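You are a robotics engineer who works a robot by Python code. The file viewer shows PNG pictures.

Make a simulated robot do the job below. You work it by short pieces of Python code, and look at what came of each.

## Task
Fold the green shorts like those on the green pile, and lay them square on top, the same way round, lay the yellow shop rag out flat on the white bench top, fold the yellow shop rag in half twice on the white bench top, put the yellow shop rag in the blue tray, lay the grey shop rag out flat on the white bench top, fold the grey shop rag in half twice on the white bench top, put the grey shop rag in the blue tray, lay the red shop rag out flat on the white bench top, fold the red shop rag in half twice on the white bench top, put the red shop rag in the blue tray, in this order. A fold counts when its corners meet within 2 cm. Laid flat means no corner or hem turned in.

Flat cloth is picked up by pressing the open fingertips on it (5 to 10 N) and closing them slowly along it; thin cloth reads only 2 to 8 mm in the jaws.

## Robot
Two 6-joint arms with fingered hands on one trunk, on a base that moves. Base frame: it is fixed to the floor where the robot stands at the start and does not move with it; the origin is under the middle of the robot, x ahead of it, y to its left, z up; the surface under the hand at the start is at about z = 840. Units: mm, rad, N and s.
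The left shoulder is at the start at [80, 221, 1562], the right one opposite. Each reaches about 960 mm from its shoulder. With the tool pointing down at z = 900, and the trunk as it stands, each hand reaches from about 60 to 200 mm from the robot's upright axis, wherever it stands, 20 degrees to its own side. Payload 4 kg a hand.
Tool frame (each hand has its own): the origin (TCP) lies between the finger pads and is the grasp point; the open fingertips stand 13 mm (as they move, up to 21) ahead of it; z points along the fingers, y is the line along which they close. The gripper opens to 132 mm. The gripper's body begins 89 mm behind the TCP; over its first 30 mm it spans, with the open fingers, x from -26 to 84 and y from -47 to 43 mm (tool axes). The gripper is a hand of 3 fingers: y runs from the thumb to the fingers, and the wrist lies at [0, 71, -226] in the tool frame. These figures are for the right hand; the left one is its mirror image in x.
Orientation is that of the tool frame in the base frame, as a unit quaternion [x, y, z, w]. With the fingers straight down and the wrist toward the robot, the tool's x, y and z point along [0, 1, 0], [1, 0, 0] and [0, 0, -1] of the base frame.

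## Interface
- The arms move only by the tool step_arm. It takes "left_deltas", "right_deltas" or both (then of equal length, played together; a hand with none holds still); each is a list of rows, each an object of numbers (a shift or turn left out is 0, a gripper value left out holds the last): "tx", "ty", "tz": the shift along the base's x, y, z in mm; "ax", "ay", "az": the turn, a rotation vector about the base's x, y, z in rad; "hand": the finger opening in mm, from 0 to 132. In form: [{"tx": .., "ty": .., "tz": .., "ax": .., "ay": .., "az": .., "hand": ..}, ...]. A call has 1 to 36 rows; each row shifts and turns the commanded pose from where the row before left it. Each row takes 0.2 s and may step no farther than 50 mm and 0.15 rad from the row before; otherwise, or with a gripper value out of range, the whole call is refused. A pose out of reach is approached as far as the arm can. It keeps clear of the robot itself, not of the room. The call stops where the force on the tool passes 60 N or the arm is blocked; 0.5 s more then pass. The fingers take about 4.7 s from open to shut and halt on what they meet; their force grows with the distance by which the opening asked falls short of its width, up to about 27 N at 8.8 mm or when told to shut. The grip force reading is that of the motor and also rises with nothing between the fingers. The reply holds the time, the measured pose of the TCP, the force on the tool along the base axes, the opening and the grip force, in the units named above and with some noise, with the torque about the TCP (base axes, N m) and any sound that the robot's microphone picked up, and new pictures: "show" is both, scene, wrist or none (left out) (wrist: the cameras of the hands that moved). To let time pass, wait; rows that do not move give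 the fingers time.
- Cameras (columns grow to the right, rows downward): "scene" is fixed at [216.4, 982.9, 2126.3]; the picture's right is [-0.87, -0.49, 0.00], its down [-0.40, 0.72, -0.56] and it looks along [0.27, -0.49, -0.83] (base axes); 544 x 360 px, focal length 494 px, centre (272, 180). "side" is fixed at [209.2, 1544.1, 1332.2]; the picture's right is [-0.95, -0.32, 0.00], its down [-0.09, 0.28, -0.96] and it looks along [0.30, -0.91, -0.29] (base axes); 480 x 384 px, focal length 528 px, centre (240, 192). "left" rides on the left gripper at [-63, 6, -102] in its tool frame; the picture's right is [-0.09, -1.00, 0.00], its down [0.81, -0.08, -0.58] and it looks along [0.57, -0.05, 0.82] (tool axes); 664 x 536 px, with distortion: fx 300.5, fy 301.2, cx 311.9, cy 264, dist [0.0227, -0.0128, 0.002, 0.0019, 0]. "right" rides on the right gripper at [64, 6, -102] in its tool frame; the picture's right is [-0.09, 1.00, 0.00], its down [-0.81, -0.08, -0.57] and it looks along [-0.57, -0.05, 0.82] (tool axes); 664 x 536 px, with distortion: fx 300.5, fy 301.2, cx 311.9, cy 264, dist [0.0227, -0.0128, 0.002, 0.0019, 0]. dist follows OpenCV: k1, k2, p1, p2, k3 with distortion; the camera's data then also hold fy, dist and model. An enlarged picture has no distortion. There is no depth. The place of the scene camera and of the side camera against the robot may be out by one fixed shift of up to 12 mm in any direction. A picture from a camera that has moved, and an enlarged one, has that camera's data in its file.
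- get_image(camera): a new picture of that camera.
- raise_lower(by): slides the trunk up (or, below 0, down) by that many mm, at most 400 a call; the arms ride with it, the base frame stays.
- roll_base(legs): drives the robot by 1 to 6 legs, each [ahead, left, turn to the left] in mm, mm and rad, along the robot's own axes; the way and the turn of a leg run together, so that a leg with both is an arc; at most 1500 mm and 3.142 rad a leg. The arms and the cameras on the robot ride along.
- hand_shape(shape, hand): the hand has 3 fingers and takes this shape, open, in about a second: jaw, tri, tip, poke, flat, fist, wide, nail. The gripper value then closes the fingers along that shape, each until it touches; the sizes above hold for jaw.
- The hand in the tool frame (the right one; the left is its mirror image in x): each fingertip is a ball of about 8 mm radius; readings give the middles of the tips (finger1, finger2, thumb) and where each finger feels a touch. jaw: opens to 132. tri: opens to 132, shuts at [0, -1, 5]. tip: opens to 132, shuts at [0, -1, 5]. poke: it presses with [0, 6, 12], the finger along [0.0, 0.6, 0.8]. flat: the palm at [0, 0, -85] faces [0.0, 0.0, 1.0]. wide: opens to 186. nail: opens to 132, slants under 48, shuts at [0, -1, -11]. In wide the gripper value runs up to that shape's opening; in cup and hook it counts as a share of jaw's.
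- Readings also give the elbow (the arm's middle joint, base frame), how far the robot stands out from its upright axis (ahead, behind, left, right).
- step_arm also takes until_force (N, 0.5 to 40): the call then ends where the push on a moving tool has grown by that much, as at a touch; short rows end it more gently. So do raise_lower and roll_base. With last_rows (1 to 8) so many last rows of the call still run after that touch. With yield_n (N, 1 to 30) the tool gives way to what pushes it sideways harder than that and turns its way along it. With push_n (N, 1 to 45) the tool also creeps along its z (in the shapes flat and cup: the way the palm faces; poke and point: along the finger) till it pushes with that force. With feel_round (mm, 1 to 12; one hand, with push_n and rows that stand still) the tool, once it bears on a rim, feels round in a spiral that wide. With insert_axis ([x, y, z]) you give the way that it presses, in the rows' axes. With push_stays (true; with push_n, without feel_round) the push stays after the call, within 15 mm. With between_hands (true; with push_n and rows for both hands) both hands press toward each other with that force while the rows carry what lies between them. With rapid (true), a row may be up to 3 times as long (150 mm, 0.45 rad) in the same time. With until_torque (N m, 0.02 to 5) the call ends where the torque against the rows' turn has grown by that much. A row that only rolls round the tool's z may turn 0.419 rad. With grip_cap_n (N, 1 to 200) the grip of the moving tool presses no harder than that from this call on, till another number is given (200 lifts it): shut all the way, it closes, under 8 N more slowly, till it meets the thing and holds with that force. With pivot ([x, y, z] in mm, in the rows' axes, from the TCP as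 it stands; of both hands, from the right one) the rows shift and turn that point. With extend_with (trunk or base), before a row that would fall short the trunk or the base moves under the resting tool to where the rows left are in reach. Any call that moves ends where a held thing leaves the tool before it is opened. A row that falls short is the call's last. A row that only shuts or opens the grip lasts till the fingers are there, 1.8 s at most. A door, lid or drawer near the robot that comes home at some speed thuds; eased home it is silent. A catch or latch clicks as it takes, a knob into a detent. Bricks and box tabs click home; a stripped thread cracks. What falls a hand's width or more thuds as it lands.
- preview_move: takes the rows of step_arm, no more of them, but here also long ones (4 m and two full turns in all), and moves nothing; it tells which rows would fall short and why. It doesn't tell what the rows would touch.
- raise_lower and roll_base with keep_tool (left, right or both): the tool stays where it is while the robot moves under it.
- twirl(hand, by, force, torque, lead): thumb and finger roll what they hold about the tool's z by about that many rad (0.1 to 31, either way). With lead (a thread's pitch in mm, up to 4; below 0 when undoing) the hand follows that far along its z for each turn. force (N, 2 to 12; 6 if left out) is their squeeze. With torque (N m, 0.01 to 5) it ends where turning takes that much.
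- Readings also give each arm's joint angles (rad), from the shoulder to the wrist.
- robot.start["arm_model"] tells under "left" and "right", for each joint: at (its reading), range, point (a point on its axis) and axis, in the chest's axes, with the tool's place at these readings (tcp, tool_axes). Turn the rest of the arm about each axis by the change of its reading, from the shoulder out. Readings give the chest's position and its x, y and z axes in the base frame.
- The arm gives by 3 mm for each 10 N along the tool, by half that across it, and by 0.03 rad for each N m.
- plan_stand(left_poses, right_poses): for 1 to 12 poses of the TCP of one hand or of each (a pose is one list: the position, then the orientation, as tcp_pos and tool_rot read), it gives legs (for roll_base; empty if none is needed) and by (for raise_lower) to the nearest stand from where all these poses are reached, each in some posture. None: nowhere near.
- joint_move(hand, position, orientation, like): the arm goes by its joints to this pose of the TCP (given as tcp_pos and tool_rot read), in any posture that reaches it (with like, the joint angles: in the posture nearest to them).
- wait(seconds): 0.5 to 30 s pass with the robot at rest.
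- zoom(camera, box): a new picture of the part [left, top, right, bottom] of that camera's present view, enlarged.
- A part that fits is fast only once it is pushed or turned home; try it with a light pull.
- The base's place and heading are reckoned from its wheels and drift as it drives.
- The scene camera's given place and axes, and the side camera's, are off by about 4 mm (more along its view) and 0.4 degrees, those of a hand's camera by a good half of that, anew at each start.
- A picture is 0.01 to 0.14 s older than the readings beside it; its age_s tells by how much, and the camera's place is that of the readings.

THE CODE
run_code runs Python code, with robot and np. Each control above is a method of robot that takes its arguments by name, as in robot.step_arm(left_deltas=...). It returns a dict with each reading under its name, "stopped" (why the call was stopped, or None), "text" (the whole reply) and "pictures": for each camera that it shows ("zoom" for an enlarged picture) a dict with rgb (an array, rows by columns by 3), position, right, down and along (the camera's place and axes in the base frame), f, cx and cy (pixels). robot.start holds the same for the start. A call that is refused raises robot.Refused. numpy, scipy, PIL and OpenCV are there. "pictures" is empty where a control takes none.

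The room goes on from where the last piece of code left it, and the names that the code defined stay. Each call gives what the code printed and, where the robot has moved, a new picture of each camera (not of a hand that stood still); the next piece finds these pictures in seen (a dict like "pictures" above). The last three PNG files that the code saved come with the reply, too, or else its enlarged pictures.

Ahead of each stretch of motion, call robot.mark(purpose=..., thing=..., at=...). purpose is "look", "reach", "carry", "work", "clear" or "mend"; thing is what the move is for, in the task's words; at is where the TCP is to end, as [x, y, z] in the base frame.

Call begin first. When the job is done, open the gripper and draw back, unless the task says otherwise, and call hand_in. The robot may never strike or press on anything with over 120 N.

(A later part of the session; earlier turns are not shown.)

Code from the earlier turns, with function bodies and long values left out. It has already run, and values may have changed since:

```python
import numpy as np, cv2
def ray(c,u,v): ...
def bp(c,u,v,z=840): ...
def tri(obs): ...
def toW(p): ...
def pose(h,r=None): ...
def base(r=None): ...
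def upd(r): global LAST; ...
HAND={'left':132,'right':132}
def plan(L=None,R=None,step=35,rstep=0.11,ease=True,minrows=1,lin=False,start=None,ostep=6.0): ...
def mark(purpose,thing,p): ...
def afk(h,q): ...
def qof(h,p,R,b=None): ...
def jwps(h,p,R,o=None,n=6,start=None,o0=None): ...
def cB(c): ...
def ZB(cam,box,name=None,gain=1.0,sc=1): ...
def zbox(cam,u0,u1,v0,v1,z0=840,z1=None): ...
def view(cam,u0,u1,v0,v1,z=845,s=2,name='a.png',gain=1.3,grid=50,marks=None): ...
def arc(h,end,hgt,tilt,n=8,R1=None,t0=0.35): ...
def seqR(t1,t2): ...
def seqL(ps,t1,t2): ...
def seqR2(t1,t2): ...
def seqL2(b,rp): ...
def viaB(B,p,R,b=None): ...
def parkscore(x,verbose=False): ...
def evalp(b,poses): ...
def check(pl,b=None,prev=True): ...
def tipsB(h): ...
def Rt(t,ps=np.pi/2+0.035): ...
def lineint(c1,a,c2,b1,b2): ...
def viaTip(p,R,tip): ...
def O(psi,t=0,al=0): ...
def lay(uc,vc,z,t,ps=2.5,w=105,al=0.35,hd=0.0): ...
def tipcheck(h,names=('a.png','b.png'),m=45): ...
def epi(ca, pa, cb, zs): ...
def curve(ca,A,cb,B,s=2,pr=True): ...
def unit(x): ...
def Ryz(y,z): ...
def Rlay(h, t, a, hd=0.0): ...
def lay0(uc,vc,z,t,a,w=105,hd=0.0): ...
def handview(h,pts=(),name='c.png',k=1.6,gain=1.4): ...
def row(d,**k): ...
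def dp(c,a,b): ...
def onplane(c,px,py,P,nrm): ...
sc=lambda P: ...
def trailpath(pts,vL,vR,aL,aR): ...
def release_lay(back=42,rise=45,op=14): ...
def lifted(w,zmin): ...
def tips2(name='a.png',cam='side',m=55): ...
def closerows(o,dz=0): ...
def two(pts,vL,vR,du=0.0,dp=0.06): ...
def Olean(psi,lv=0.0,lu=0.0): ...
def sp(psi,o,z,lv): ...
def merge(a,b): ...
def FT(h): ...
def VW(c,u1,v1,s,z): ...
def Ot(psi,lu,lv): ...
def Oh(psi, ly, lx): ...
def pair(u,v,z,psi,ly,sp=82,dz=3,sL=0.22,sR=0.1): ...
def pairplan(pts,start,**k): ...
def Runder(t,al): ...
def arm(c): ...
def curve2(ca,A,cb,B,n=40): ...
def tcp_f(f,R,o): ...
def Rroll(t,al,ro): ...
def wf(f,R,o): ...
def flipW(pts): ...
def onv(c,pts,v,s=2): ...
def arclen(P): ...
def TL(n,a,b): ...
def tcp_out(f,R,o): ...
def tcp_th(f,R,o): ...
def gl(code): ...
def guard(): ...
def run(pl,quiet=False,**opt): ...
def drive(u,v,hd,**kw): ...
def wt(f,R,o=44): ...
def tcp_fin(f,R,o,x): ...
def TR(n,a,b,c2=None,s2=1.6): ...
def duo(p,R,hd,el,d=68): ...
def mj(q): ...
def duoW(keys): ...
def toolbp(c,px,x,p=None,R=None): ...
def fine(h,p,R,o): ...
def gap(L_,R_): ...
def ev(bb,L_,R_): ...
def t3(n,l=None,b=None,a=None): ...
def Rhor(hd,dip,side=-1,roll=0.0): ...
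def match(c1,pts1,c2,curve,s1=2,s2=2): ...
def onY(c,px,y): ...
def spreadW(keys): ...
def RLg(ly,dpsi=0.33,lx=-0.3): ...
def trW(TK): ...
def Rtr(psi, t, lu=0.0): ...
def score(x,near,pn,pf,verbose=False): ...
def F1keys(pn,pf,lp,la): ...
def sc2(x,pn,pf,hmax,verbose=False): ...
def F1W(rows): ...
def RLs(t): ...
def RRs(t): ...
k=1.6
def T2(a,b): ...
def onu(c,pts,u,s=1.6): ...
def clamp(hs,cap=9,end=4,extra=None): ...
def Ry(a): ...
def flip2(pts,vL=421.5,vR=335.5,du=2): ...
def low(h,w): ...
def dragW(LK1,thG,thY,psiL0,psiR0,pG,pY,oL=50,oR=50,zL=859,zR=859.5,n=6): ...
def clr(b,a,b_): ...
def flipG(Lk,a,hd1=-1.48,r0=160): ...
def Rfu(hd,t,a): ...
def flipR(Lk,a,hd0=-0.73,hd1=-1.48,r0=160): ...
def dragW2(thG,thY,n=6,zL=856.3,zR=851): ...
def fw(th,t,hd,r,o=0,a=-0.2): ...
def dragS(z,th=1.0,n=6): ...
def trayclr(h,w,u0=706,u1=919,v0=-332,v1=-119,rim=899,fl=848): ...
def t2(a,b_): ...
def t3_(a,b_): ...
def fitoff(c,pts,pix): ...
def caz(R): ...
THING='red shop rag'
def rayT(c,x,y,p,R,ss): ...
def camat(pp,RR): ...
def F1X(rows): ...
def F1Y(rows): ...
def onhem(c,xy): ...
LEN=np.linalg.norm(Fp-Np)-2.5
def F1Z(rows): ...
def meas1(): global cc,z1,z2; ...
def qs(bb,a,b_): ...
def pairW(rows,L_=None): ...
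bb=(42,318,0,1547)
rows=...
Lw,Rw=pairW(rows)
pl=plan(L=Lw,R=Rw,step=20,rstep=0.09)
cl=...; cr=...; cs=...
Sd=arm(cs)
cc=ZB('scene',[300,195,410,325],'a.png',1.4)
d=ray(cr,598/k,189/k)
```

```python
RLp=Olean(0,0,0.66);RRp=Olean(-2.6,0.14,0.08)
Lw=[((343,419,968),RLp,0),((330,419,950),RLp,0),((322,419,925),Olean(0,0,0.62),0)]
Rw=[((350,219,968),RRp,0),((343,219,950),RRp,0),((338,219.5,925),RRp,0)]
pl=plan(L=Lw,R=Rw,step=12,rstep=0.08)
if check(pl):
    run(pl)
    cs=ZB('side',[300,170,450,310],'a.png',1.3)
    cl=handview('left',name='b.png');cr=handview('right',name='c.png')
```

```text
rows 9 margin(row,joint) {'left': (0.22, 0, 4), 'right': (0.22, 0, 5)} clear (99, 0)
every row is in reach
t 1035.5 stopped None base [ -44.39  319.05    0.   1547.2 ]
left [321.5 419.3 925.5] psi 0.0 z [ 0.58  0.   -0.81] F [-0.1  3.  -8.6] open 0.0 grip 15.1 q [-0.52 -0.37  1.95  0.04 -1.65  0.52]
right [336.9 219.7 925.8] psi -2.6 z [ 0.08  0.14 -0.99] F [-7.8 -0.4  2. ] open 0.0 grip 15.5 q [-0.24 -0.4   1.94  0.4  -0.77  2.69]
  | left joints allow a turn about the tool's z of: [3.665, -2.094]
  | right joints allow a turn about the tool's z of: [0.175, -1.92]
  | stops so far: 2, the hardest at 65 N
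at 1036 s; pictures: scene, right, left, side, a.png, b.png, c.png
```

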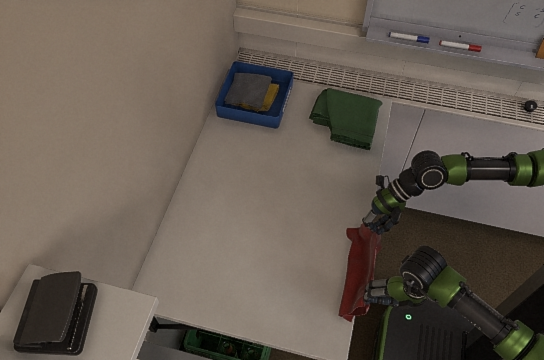

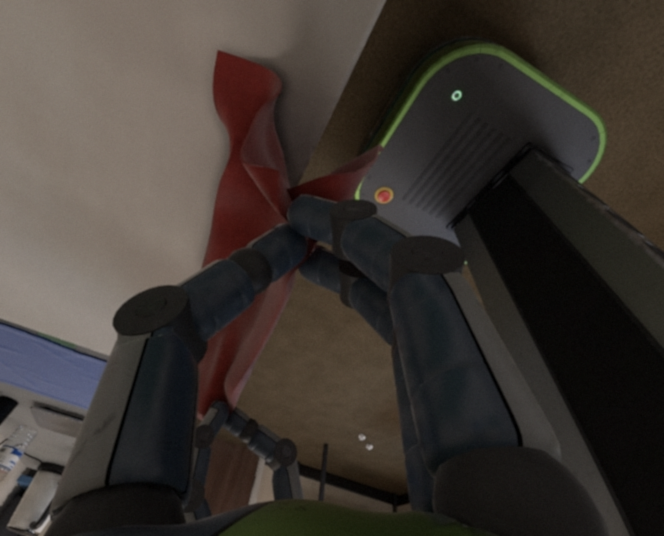

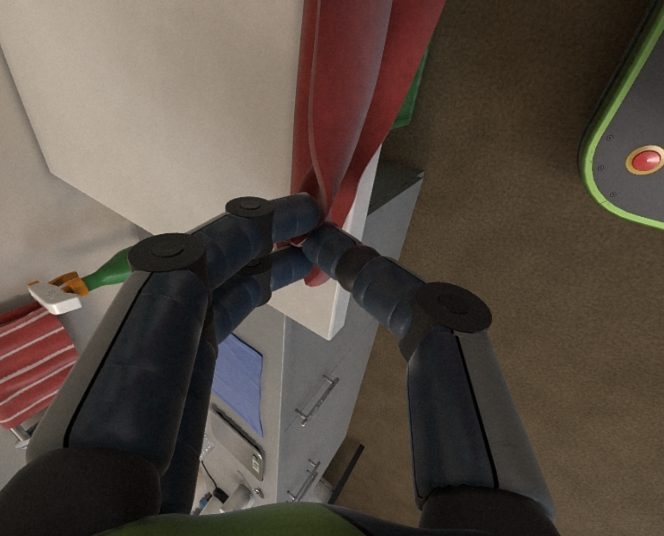

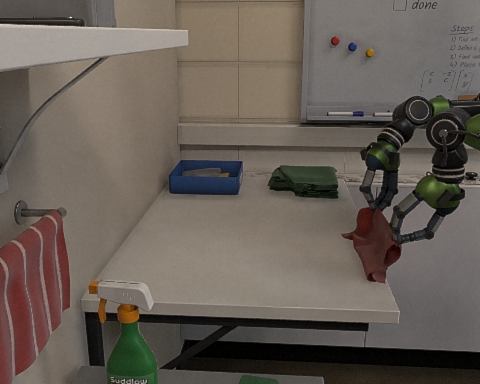

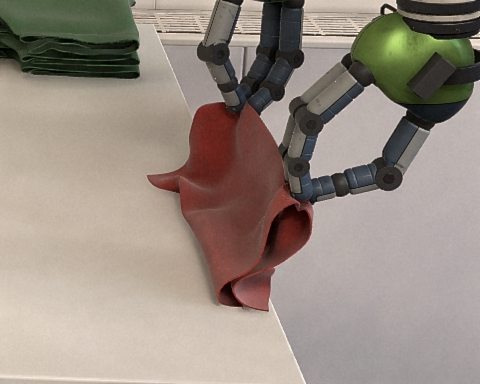

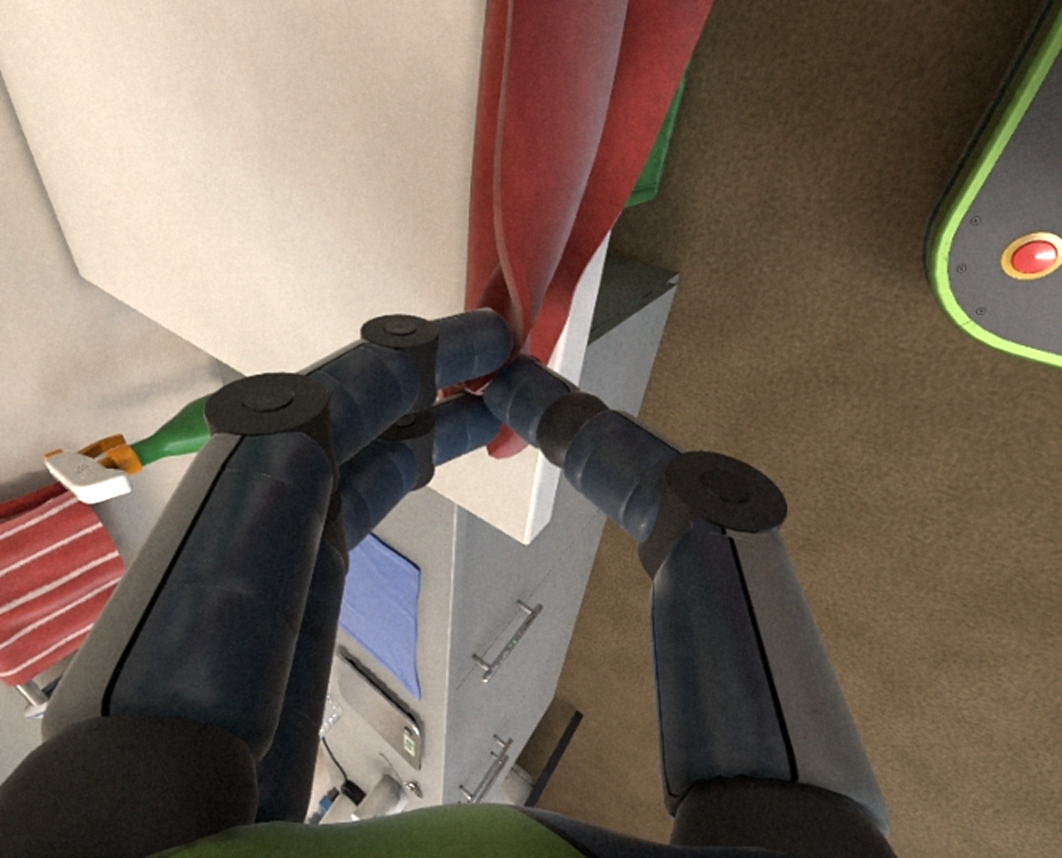

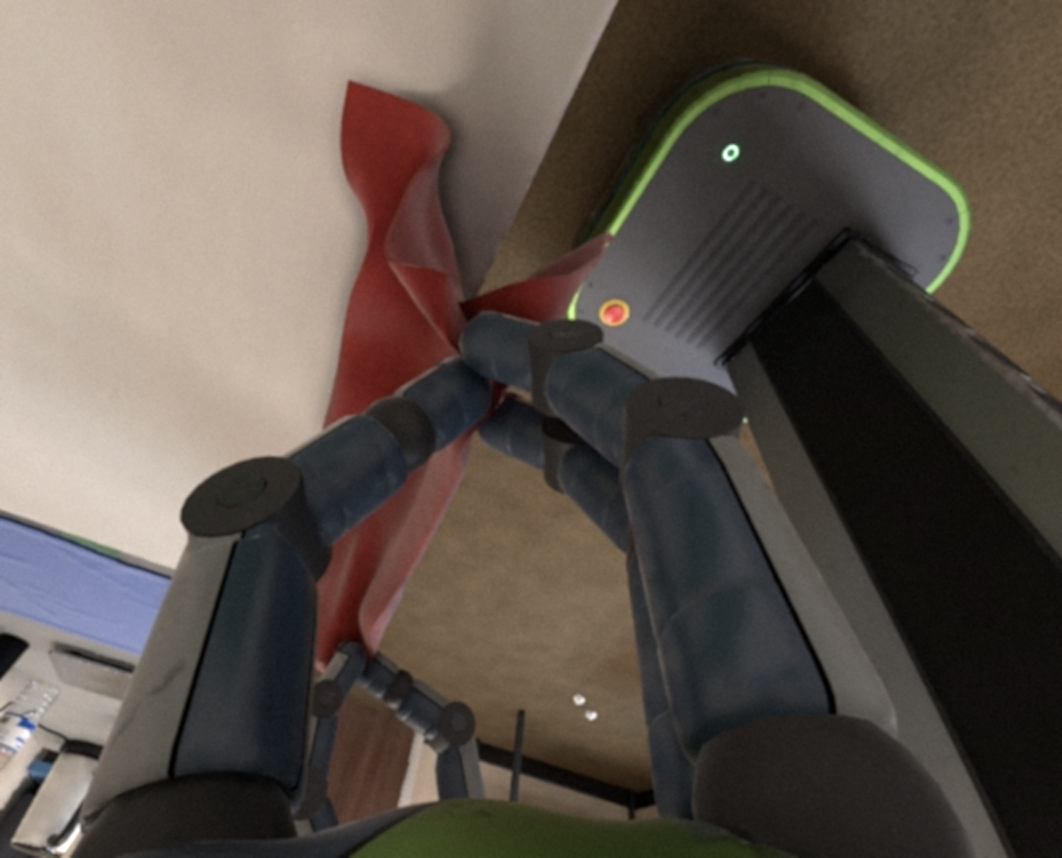

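```python
Lw=[((314,419,905),Olean(0,0,0.6),0),((313,419,885),Olean(0,0,0.58),0)]
Rw=[((340,220,912),RRp,0),((342,221,898),RRp,0)]
pl=plan(L=Lw,R=Rw,step=10,rstep=0.08)
if check(pl):
    run(pl)
    cs=ZB('side',[320,200,440,310],'a.png',1.3)
    cl=handview('left',name='b.png')
```

```text
rows 7 margin(row,joint) {'left': (0.36, 0, 4), 'right': (0.32, 1, 5)} clear (99, 0)
every row is in reach
t 1038.3 stopped None base [ -44.3   319.02    0.   1547.2 ]
left [313.5 419.1 884.8] psi -0.0 z [ 0.55 -0.   -0.84] F [ 0.4  2.4 -9.2] open 0.0 grip 14.8 q [-0.51 -0.35  1.83  0.06 -1.58  0.51]
right [342.3 220.8 897.8] psi -2.61 z [ 0.08  0.14 -0.99] F [-8.1 -0.1  2.3] open 0.0 grip 15.2 q [-0.23 -0.37  1.84  0.44 -0.7   2.65]
  | left joints allow a turn about the tool's z of: [3.84, -2.269]
  | right joints allow a turn about the tool's z of: [0.175, -2.094]
  | stops so far: 2, the hardest at 65 N
at 1038 s; pictures: scene, right, left, side, a.png, b.png
```

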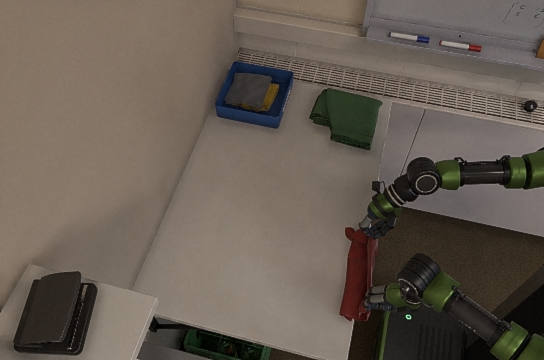

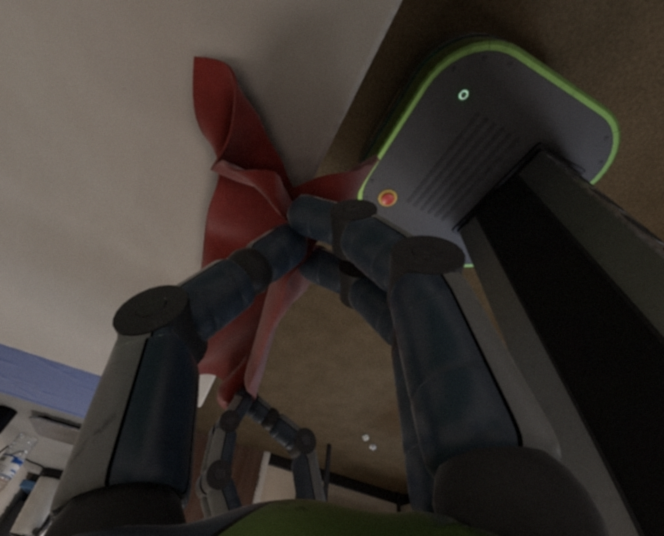

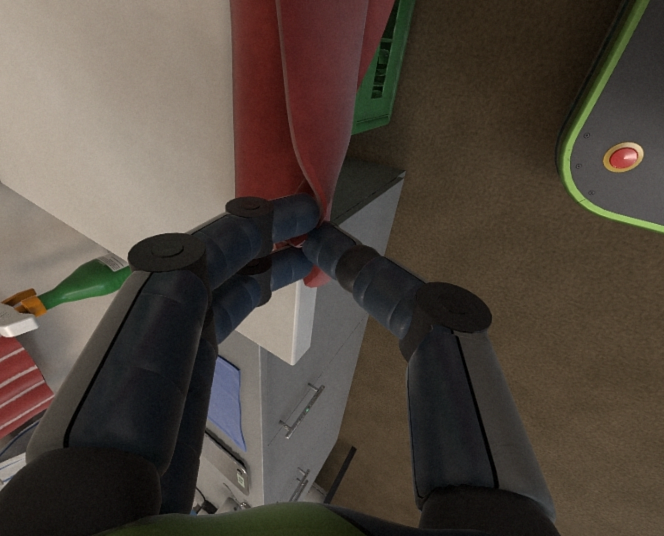

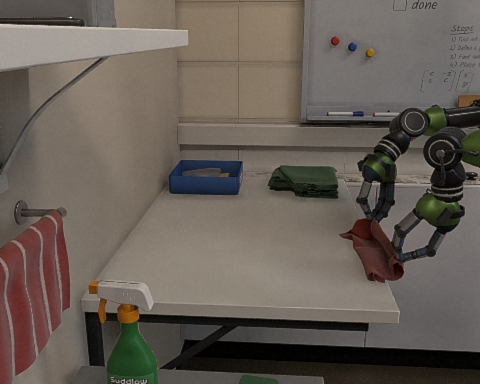

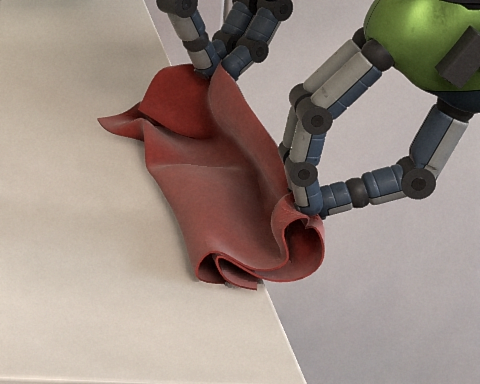

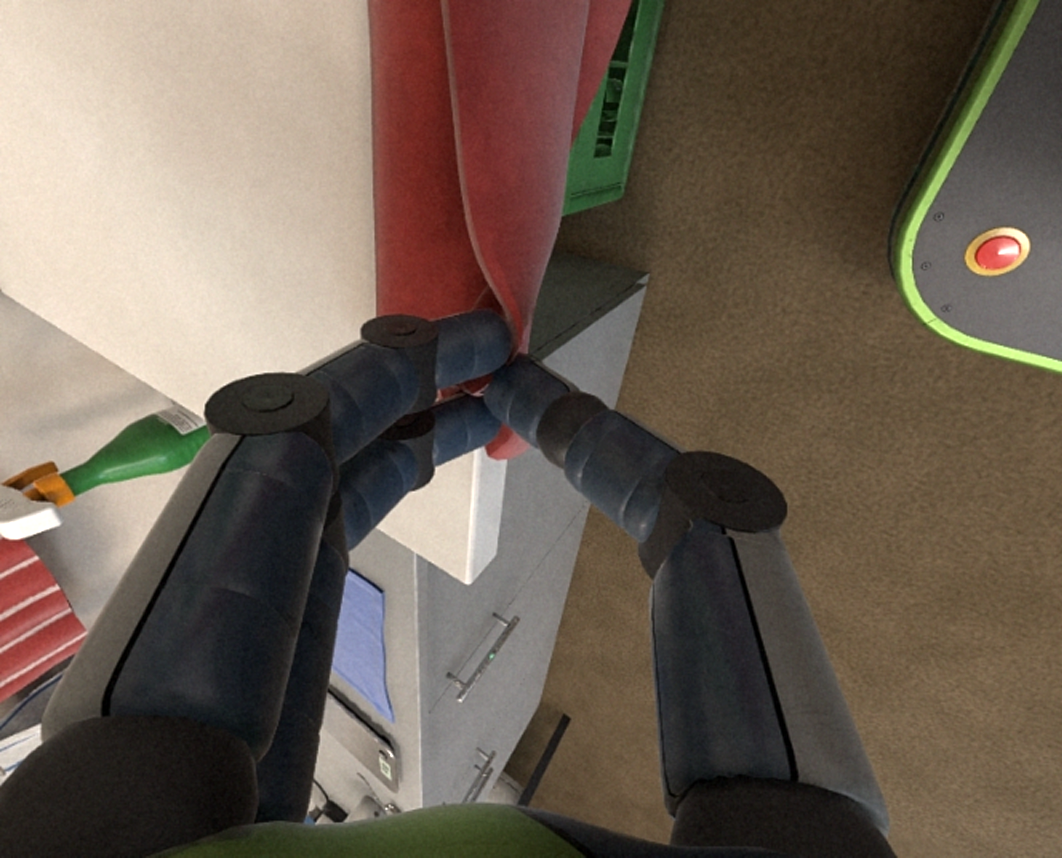

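```python
Lw=[((316,418,925),Olean(0,0,0.6),0),((322,417,962),Olean(0,0,0.6),0)]
Rw=[((341,221,915),RRp,0),((340,221,938),RRp,0)]
pl=plan(L=Lw,R=Rw,step=12,rstep=0.08)
if check(pl):
    run(pl)
    cs=ZB('side',[310,180,440,300],'a.png',1.3)
    cl=handview('left',name='b.png')
```

```text
rows 9 margin(row,joint) {'left': (0.22, 9, 4), 'right': (0.29, 9, 5)} clear (93, 9)
every row is in reach
t 1040.4 stopped None base [ -44.2  319.     0.  1547.2]
left [321.6 417.6 962. ] psi 0.0 z [ 0.56  0.01 -0.83] F [-0.4  3.3 -8.8] open 0.0 grip 15.1 q [-0.52 -0.35  2.05  0.05 -1.79  0.53]
right [340.4 221.2 937.9] psi -2.6 z [ 0.08  0.14 -0.99] F [-7.6 -0.2  1.9] open 0.0 grip 14.5 q [-0.24 -0.39  1.97  0.39 -0.81  2.71]
  | left joints allow a turn about the tool's z of: [3.665, -2.094]
  | right joints allow a turn about the tool's z of: [0.175, -1.92]
  | stops so far: 2, the hardest at 65 N
at 1041 s; pictures: scene, right, left, side, a.png, b.png
```

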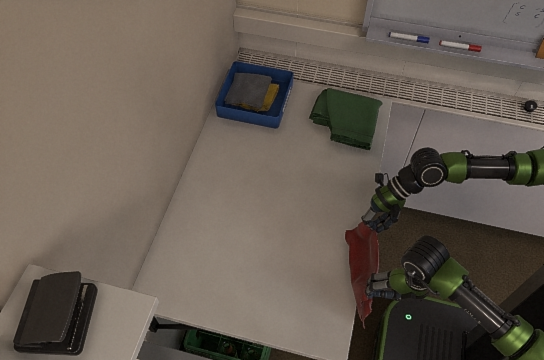

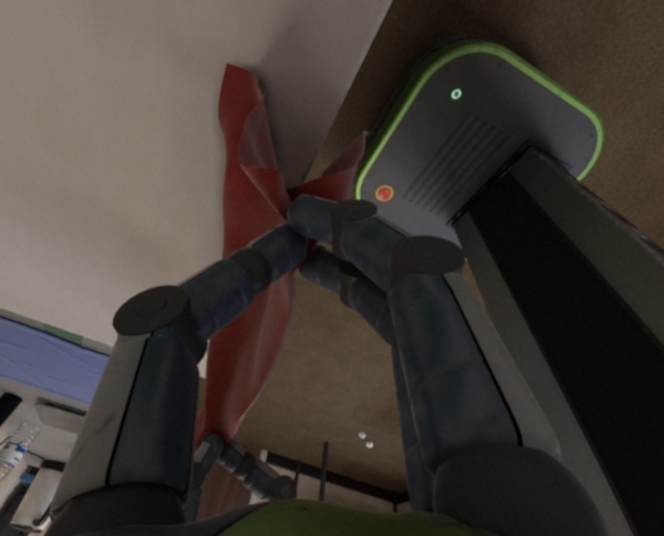

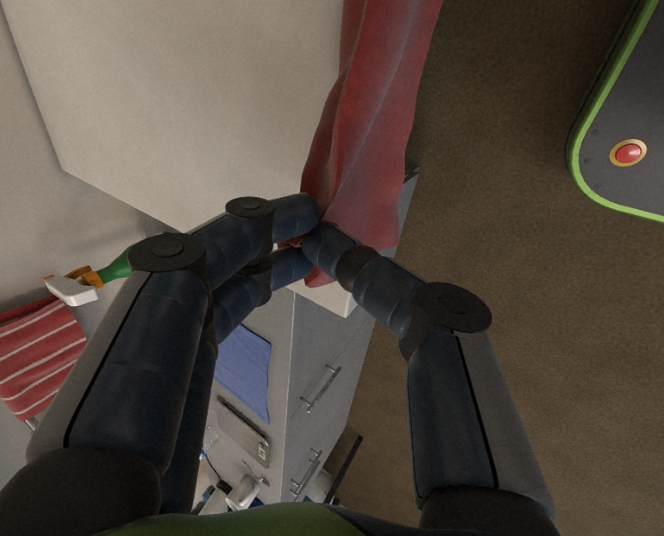

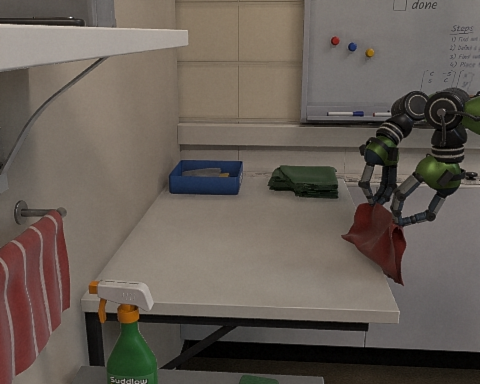

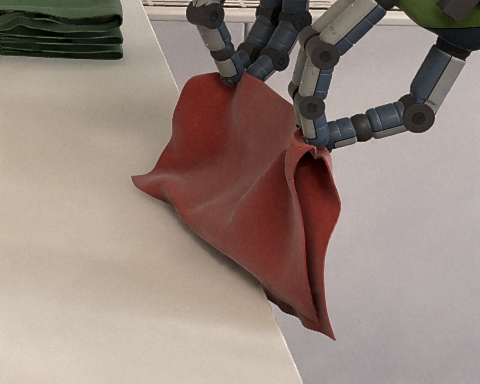

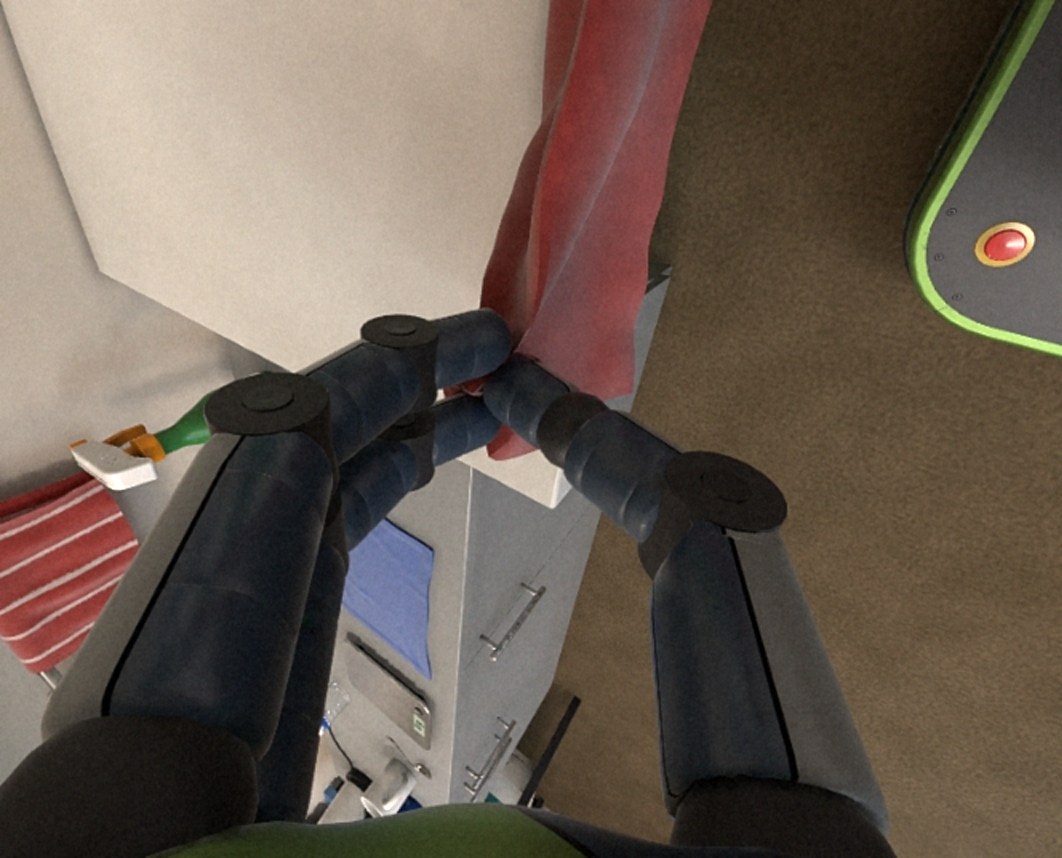

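```python
def LR(pL,tL,pR):
    pL=np.array(pL,float);pR=np.array(pR,float)
    dv=np.sqrt(199.5**2-(pL[0]-pR[0])**2-(pL[1]-pR[1])**2)
    return (np.array([pL[0],221+dv,pL[1]]),Olean(0,0,tL),0),(np.array([pR[0],221,pR[1]]),RRp,0)
W_=[LR((338,978),0.64,(342,946)),LR((372,977),0.66,(346,946)),LR((366,965),0.64,(345,942)),LR((345,956),0.61,(342,938)),LR((322,948),0.58,(340,932))]
pl=plan(L=[w[0] for w in W_],R=[w[1] for w in W_],step=11,rstep=0.08)
if check(pl):
    run(pl)
    cs=ZB('side',[310,180,440,300],'a.png',1.3)
    cl=handview('left',name='b.png')
```

```text
rows 13 margin(row,joint) {'left': (0.21, 2, 4), 'right': (0.28, 3, 5)} clear (82, 6)
every row is in reach
t 1044.2 stopped None base [ -44.3   319.02    0.   1547.2 ]
left [322.1 419.3 948.2] psi 0.0 z [ 0.55 -0.   -0.84] F [ 0.6  3.5 -8.4] open 0.0 grip 14.7 q [-0.5  -0.35  2.01  0.06 -1.76  0.51]
right [339.7 220.7 932.4] psi -2.6 z [ 0.07  0.14 -0.99] F [-7.8  0.1  2.1] open 0.0 grip 15.3 q [-0.23 -0.39  1.95  0.4  -0.81  2.7 ]
  | left joints allow a turn about the tool's z of: [3.665, -2.094]
  | right joints allow a turn about the tool's z of: [0.175, -1.92]
  | stops so far: 2, the hardest at 65 N
at 1044 s; pictures: scene, right, left, side, a.png, b.png
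```

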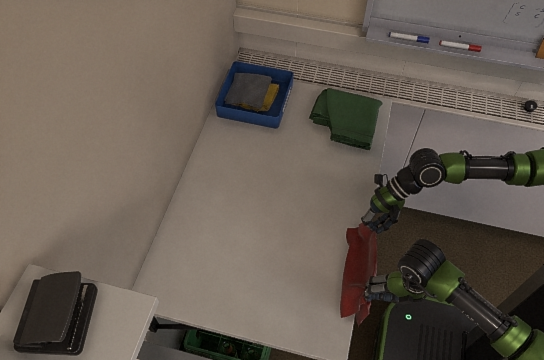

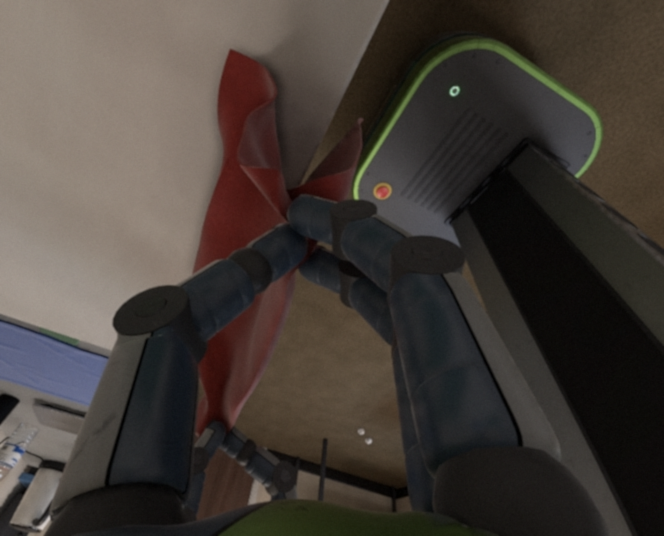

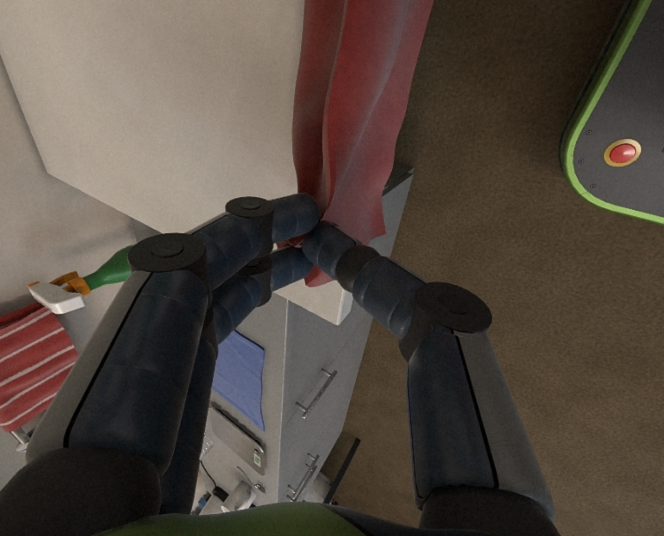

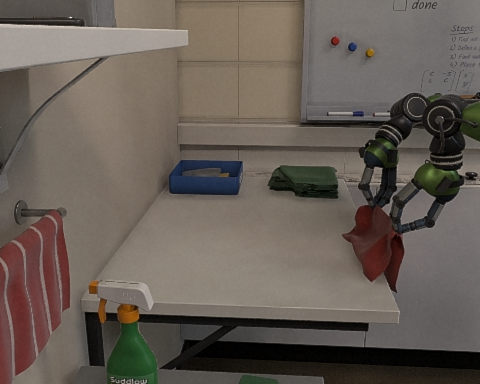

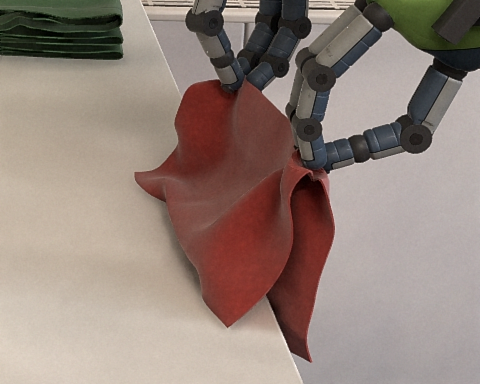

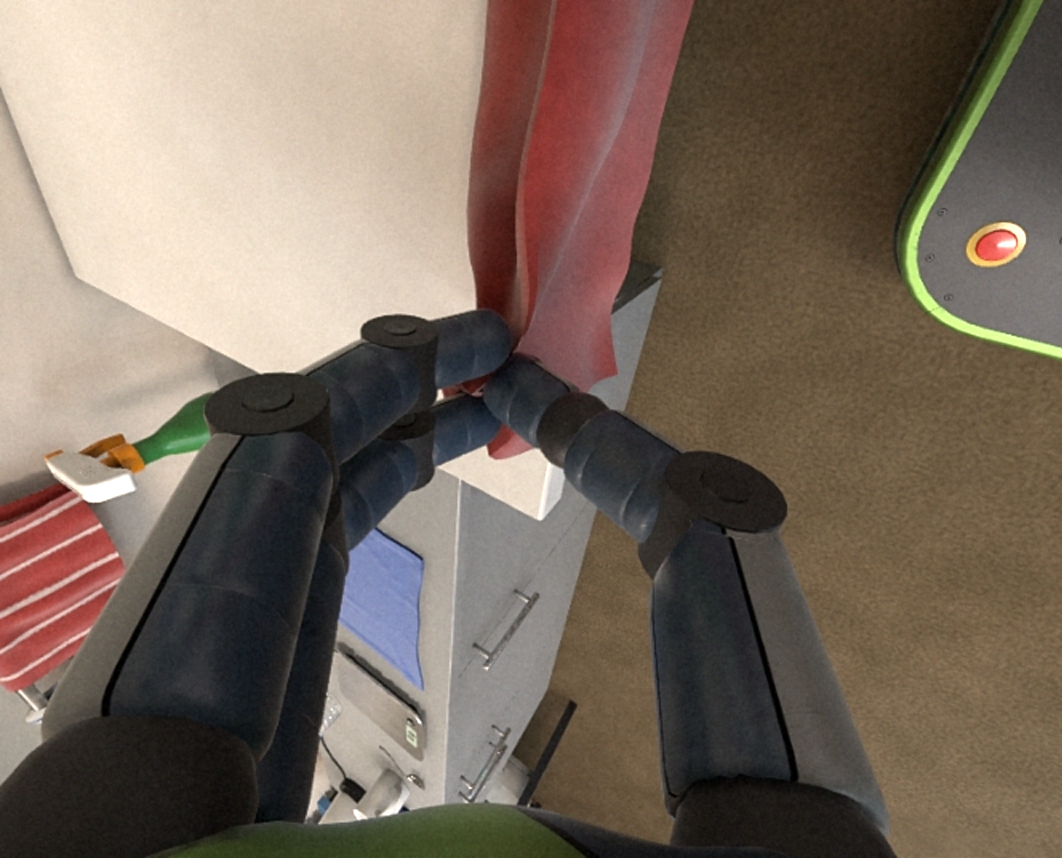

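```python
Lw=[((321,420,910),Olean(0,0,0.55),0),((328,420,880),Olean(0,0,0.5),0),((350,420,866),Olean(0,0,0.42),0)]
Rw=[((332,221,905),RRp,0),((332,220,879),Olean(-2.65,0.14,0.08),0),((350,219,865),Olean(-2.7,0.16,0.08),0)]
pl=plan(L=Lw,R=Rw,step=11,rstep=0.08)
print(low('left',Lw[-1]),low('right',Rw[-1]))
if check(pl):
    run(pl)
    cs=ZB('side',[290,190,440,310],'a.png',1.3)
    cc=ZB('scene',[280,200,420,330],'b.png',1.4)
```

```text
(849.7, 36) (848.6, 0)
rows 11 margin(row,joint) {'left': (0.24, 0, 4), 'right': (0.29, 11, 5)} clear (92, 8)
every row is in reach
t 1047.1 stopped None base [ -44.03  318.85    0.   1547.2 ]
left [350.1 419.6 865.9] psi -0.01 z [ 0.41  0.   -0.91] F [-0.4  2.7 -7.3] open 0.0 grip 15.1 q [-0.4  -0.17  1.65  0.1  -1.73  0.4 ]
right [350.1 219.  865. ] psi -2.71 z [ 0.08  0.15 -0.98] F [-8.2 -0.3  2.5] open 0.0 grip 15.1 q [-0.24 -0.34  1.72  0.41 -0.59  2.73]
  | left joints allow a turn about the tool's z of: [3.491, -2.269]
  | right joints allow a turn about the tool's z of: [0.0, -2.618]
  | stops so far: 2, the hardest at 65 N
at 1047 s; pictures: scene, right, left, side, a.png, b.png
```

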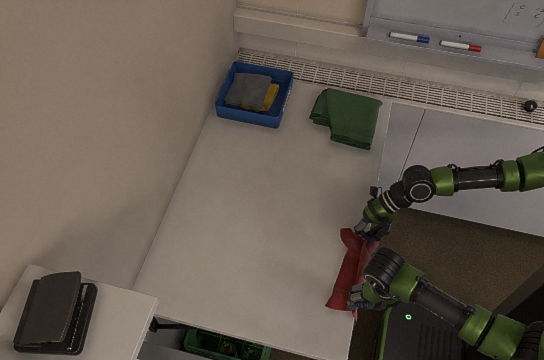

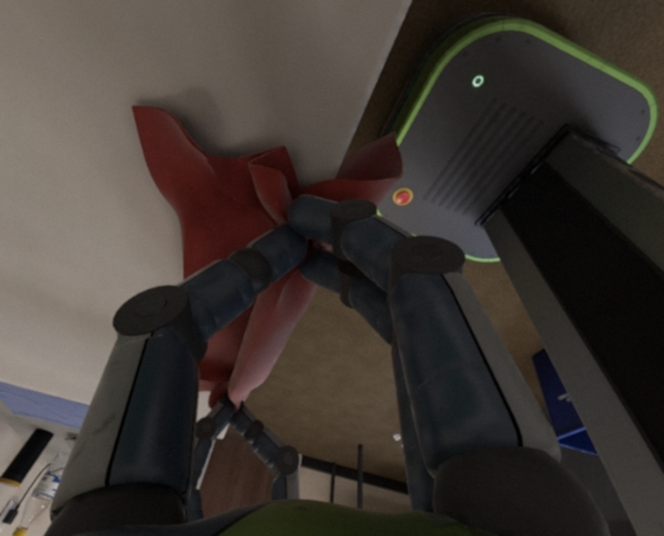

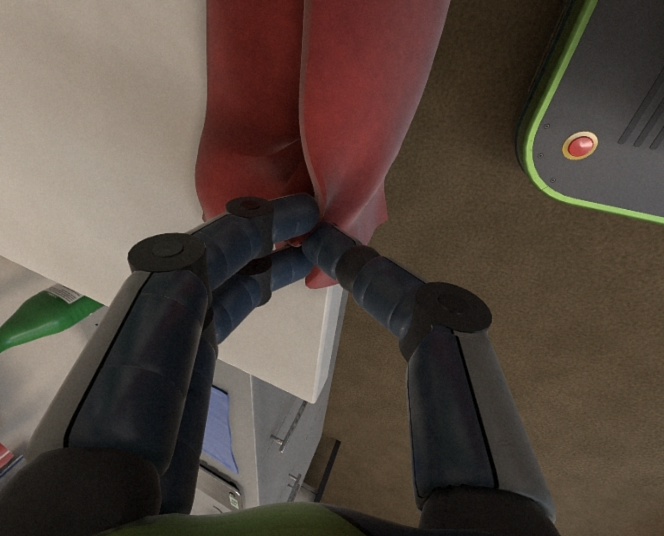

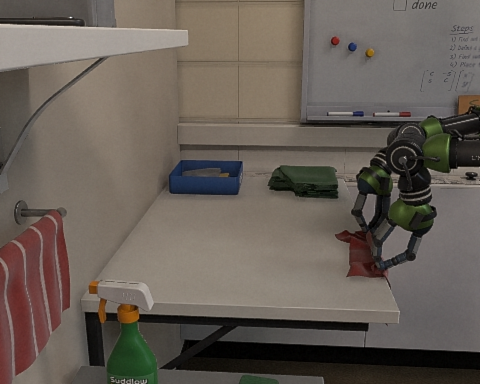

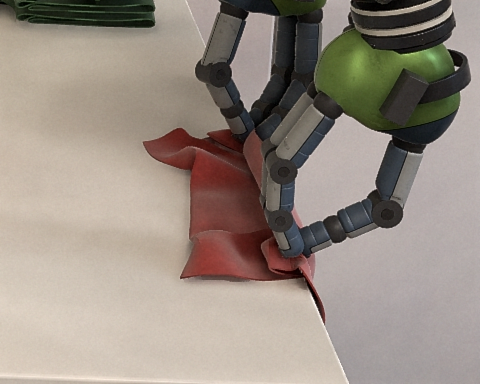

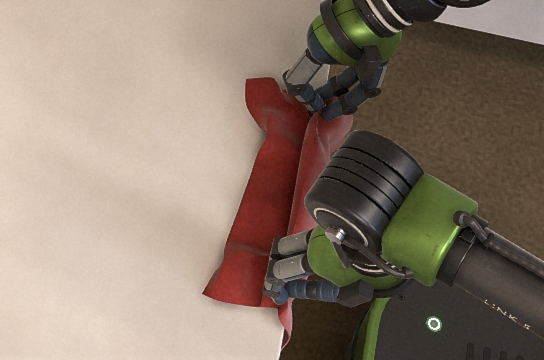

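```python
Lw=[((380,420,865),Olean(0,0,0.42),0),((410,420,865),Olean(0,0,0.44),0)]
Rw=[((386,219,865),Olean(-2.75,0.16,0.08),0),((422,219,864),Olean(-2.8,0.16,0.08),0)]
pl=plan(L=Lw,R=Rw,step=12,rstep=0.08)
if check(pl):
    run(pl)
    cs=ZB('side',[290,195,430,307],'a.png',1.3)
    cl=handview('left',name='b.png');cr=handview('right',name='c.png')
```

```text
rows 8 margin(row,joint) {'left': (0.28, 4, 4), 'right': (0.15, 8, 5)} clear (91, 0)
every row is in reach
t 1049.9 stopped None base [ -43.3   318.87    0.   1547.2 ]
left [410.1 420.2 865.1] psi -0.0 z [ 0.42 -0.   -0.91] F [-0.3  2.8 -8.3] open 0.0 grip 15.5 q [-0.33 -0.03  1.5   0.09 -1.72  0.33]
right [421.8 218.7 863.7] psi -2.81 z [ 0.08  0.16 -0.98] F [-8.1  0.4  1.9] open 0.0 grip 15.6 q [-0.2  -0.16  1.57  0.34 -0.61  2.86]
  | left joints allow a turn about the tool's z of: [3.316, -2.443]
  | right joints allow a turn about the tool's z of: [0.0, -5.934]
  | stops so far: 2, the hardest at 65 N
at 1051 s; pictures: scene, right, left, side, a.png, b.png, c.png
```

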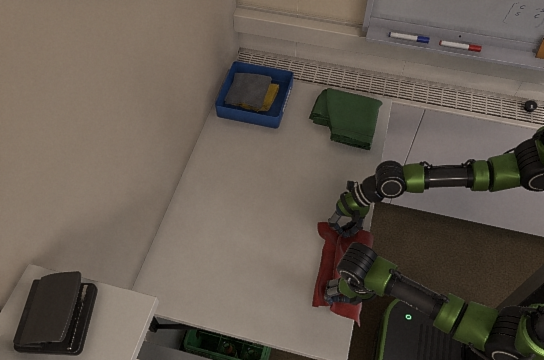

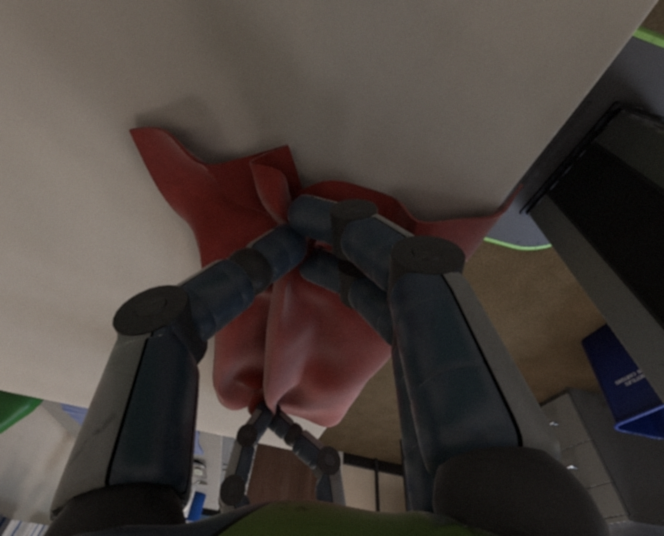

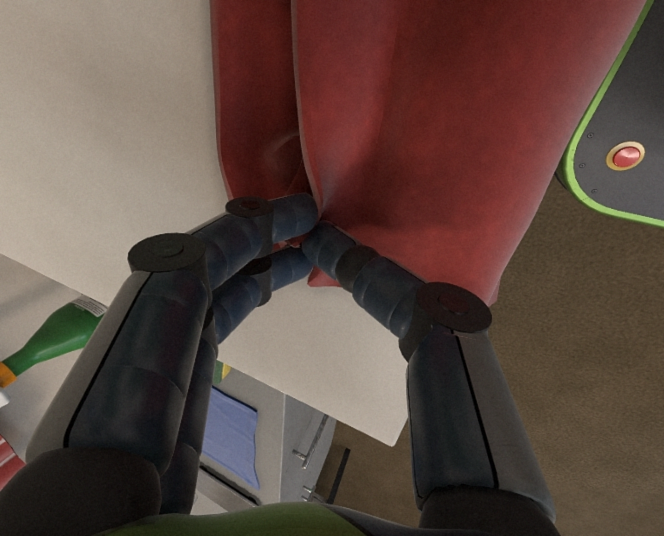

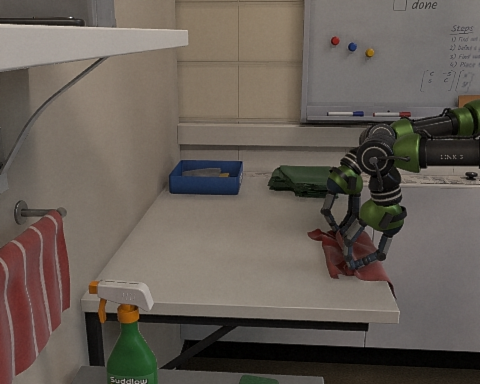

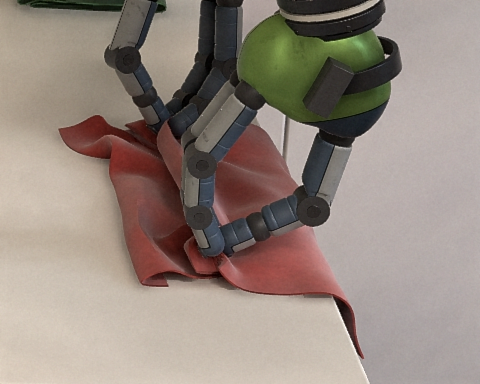

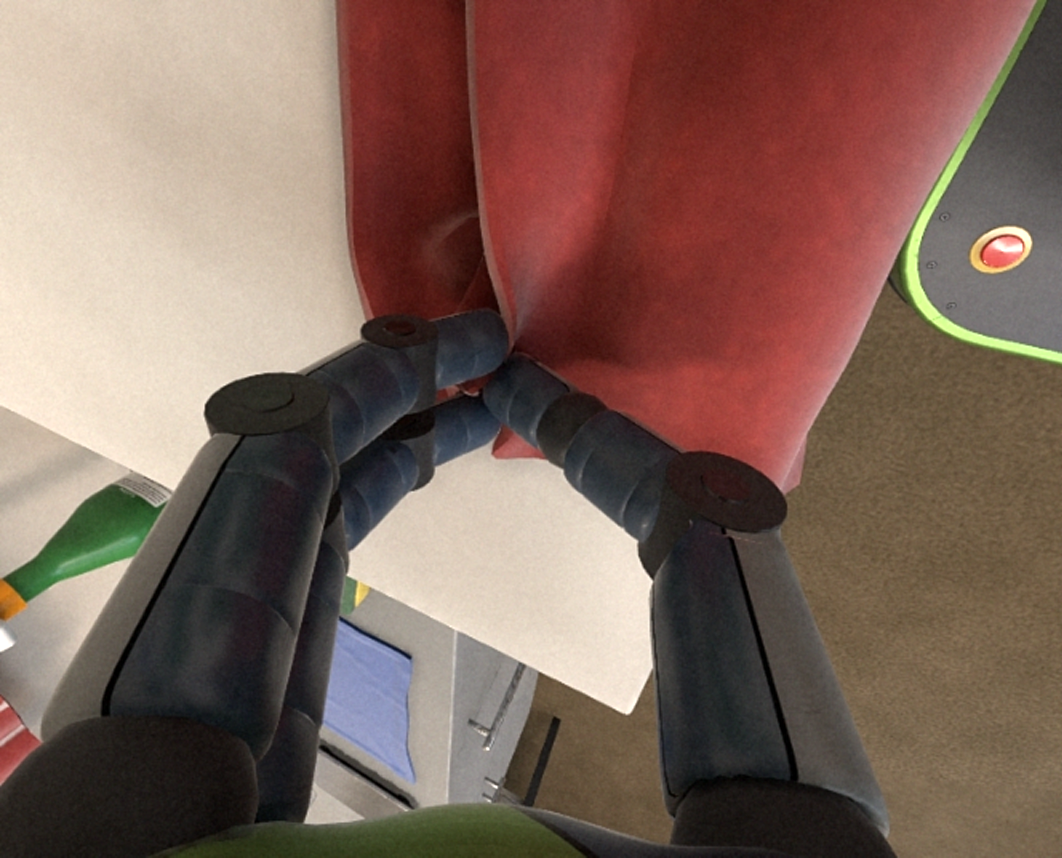

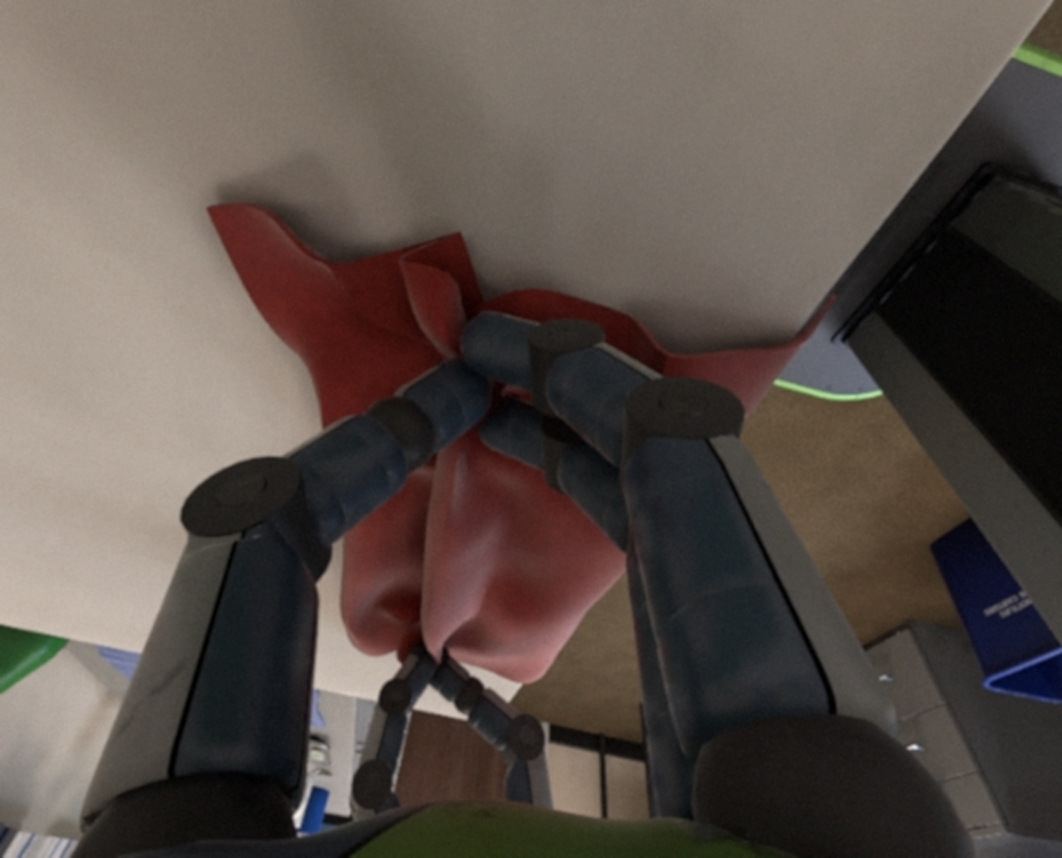

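```python
Sd=arm(cs)
print('L tip',onv(Sd,[(363,359),(335,295)],452,s=1))
d=ray(cr,833/k,297/k);print('R tip',[np.round(cr['position']+d*s).tolist() for s in(170,185,200,215)],bp(cr,797/k,343/k,841))
bb=base()
def HK(u,z,t,o,vL,vR): return wt(np.array([u,vL,z],float),Rlay('left',t,0.15),o),wt(np.array([u,vR,z],float),Rlay('right',t,0.12),o)
for tr in(1547,1490):
  for p_ in[(300,800,1.15,50),(318,785,1.22,54),(340,790,1.27,56),(324,840,1.1,24)]:
    a,b_=HK(*p_,435,200);b2=np.array([bb[0],bb[1],0,tr]);print(tr,p_,ev(b2,a,b_),clr(b2,a,b_))
```

```text
L tip [[330.97145825 452.         802.92322834]
 [351.08508601 452.         844.65855528]]
R tip [[337.0, 188.0, 821.0], [329.0, 193.0, 809.0], [321.0, 197.0, 797.0], [313.0, 201.0, 785.0]] [350.7 194.8 841. ]
1547 (300, 800, 1.15, 50) L0.65/1 R0.65/1 92
1547 (318, 785, 1.22, 54) L0.71/1 R0.71/1 92
1547 (340, 790, 1.27, 56) L0.68/1 R0.71/1 92
1547 (324, 840, 1.1, 24) L0.65/1 R0.65/1 92
1490 (300, 800, 1.15, 50) L0.57/1 R0.57/1 92
1490 (318, 785, 1.22, 54) L0.61/1 R0.62/1 92
1490 (340, 790, 1.27, 56) L0.64/1 R0.65/1 92
1490 (324, 840, 1.1, 24) L0.58/1 R0.59/1 92
at 1051 s; pictures: none, as the robot has not moved
```

```python
pL,RL_=pose('left');pR,RR_=pose('right')
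a,b_=HK(296,797,1.15,50,436,210)
Lw=[(pL+[0,0,14],RL_,20),(pL+[-8,4,45],Olean(0,0,0.55),24),((372,432,925),Olean(0,0,0.68),30),((335,440,915),Olean(0,-0.05,0.8),36),((308,442,880),Olean(0,-0.1,0.98),44),a]
Rw=[(pR+[0,0,14],RR_,20),(pR+[-6,-4,48],Olean(-2.4,0.12,0.15),24),((380,208,930),Olean(-1.6,0.05,0.42),30),((340,203,920),Olean(-0.85,0.03,0.72),36),((310,203,882),Olean(-0.3,0.06,0.98),44),b_]
pl=plan(L=Lw,R=Rw,step=22,rstep=0.13)
print([low('right',(np.array(w[0],float),w[1],w[2])) for w in Rw])
ok=check(pl)
if ok:
    mark('mend',THING,a[0])
    r=upd(robot.step_arm(left_deltas=[{'hand':16}],right_deltas=[{'hand':16}]));HAND['left']=HAND['right']=16
    pl=plan(L=Lw,R=Rw,step=22,rstep=0.13)
    run(pl)
    cs=ZB('side',[310,200,450,312],'a.png',1.3)
    cl=handview('left',name='b.png');cr=handview('right',name='c.png')
```

```text
[(859.9, 0), (893.8, 18), (910.2, 18), (896.8, 36), (844.3, 42), (779.5, 48)]
rows 30 margin(row,joint) {'left': (0.26, 5, 4), 'right': (0.13, 4, 5)} clear (83, 29)
every row is in reach
t 1057.5 stopped None base [ -44.9   319.08    0.   1547.2 ]
left [305.  436.1 829.9] psi 0.0 z [ 0.9  -0.15 -0.4 ] F [  2.    3.3 -10.1] open 48.8 grip 0.1 q [-0.64 -0.51  1.51 -0.3  -0.59  0.72]
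right [306.2 209.9 830.4] psi 0.01 z [ 0.91  0.12 -0.4 ] F [-3.4 -1.4  1.1] open 48.8 grip 0.0 q [-0.72 -0.49  1.51 -0.37 -0.64  0.87]
  | left joints allow a turn about the tool's z of: [3.491, -2.269]
  | right joints allow a turn about the tool's z of: [0.524, -3.665]
  | stops so far: 2, the hardest at 65 N
at 1057 s; pictures: scene, right, left, side, a.png, b.png, c.png
```

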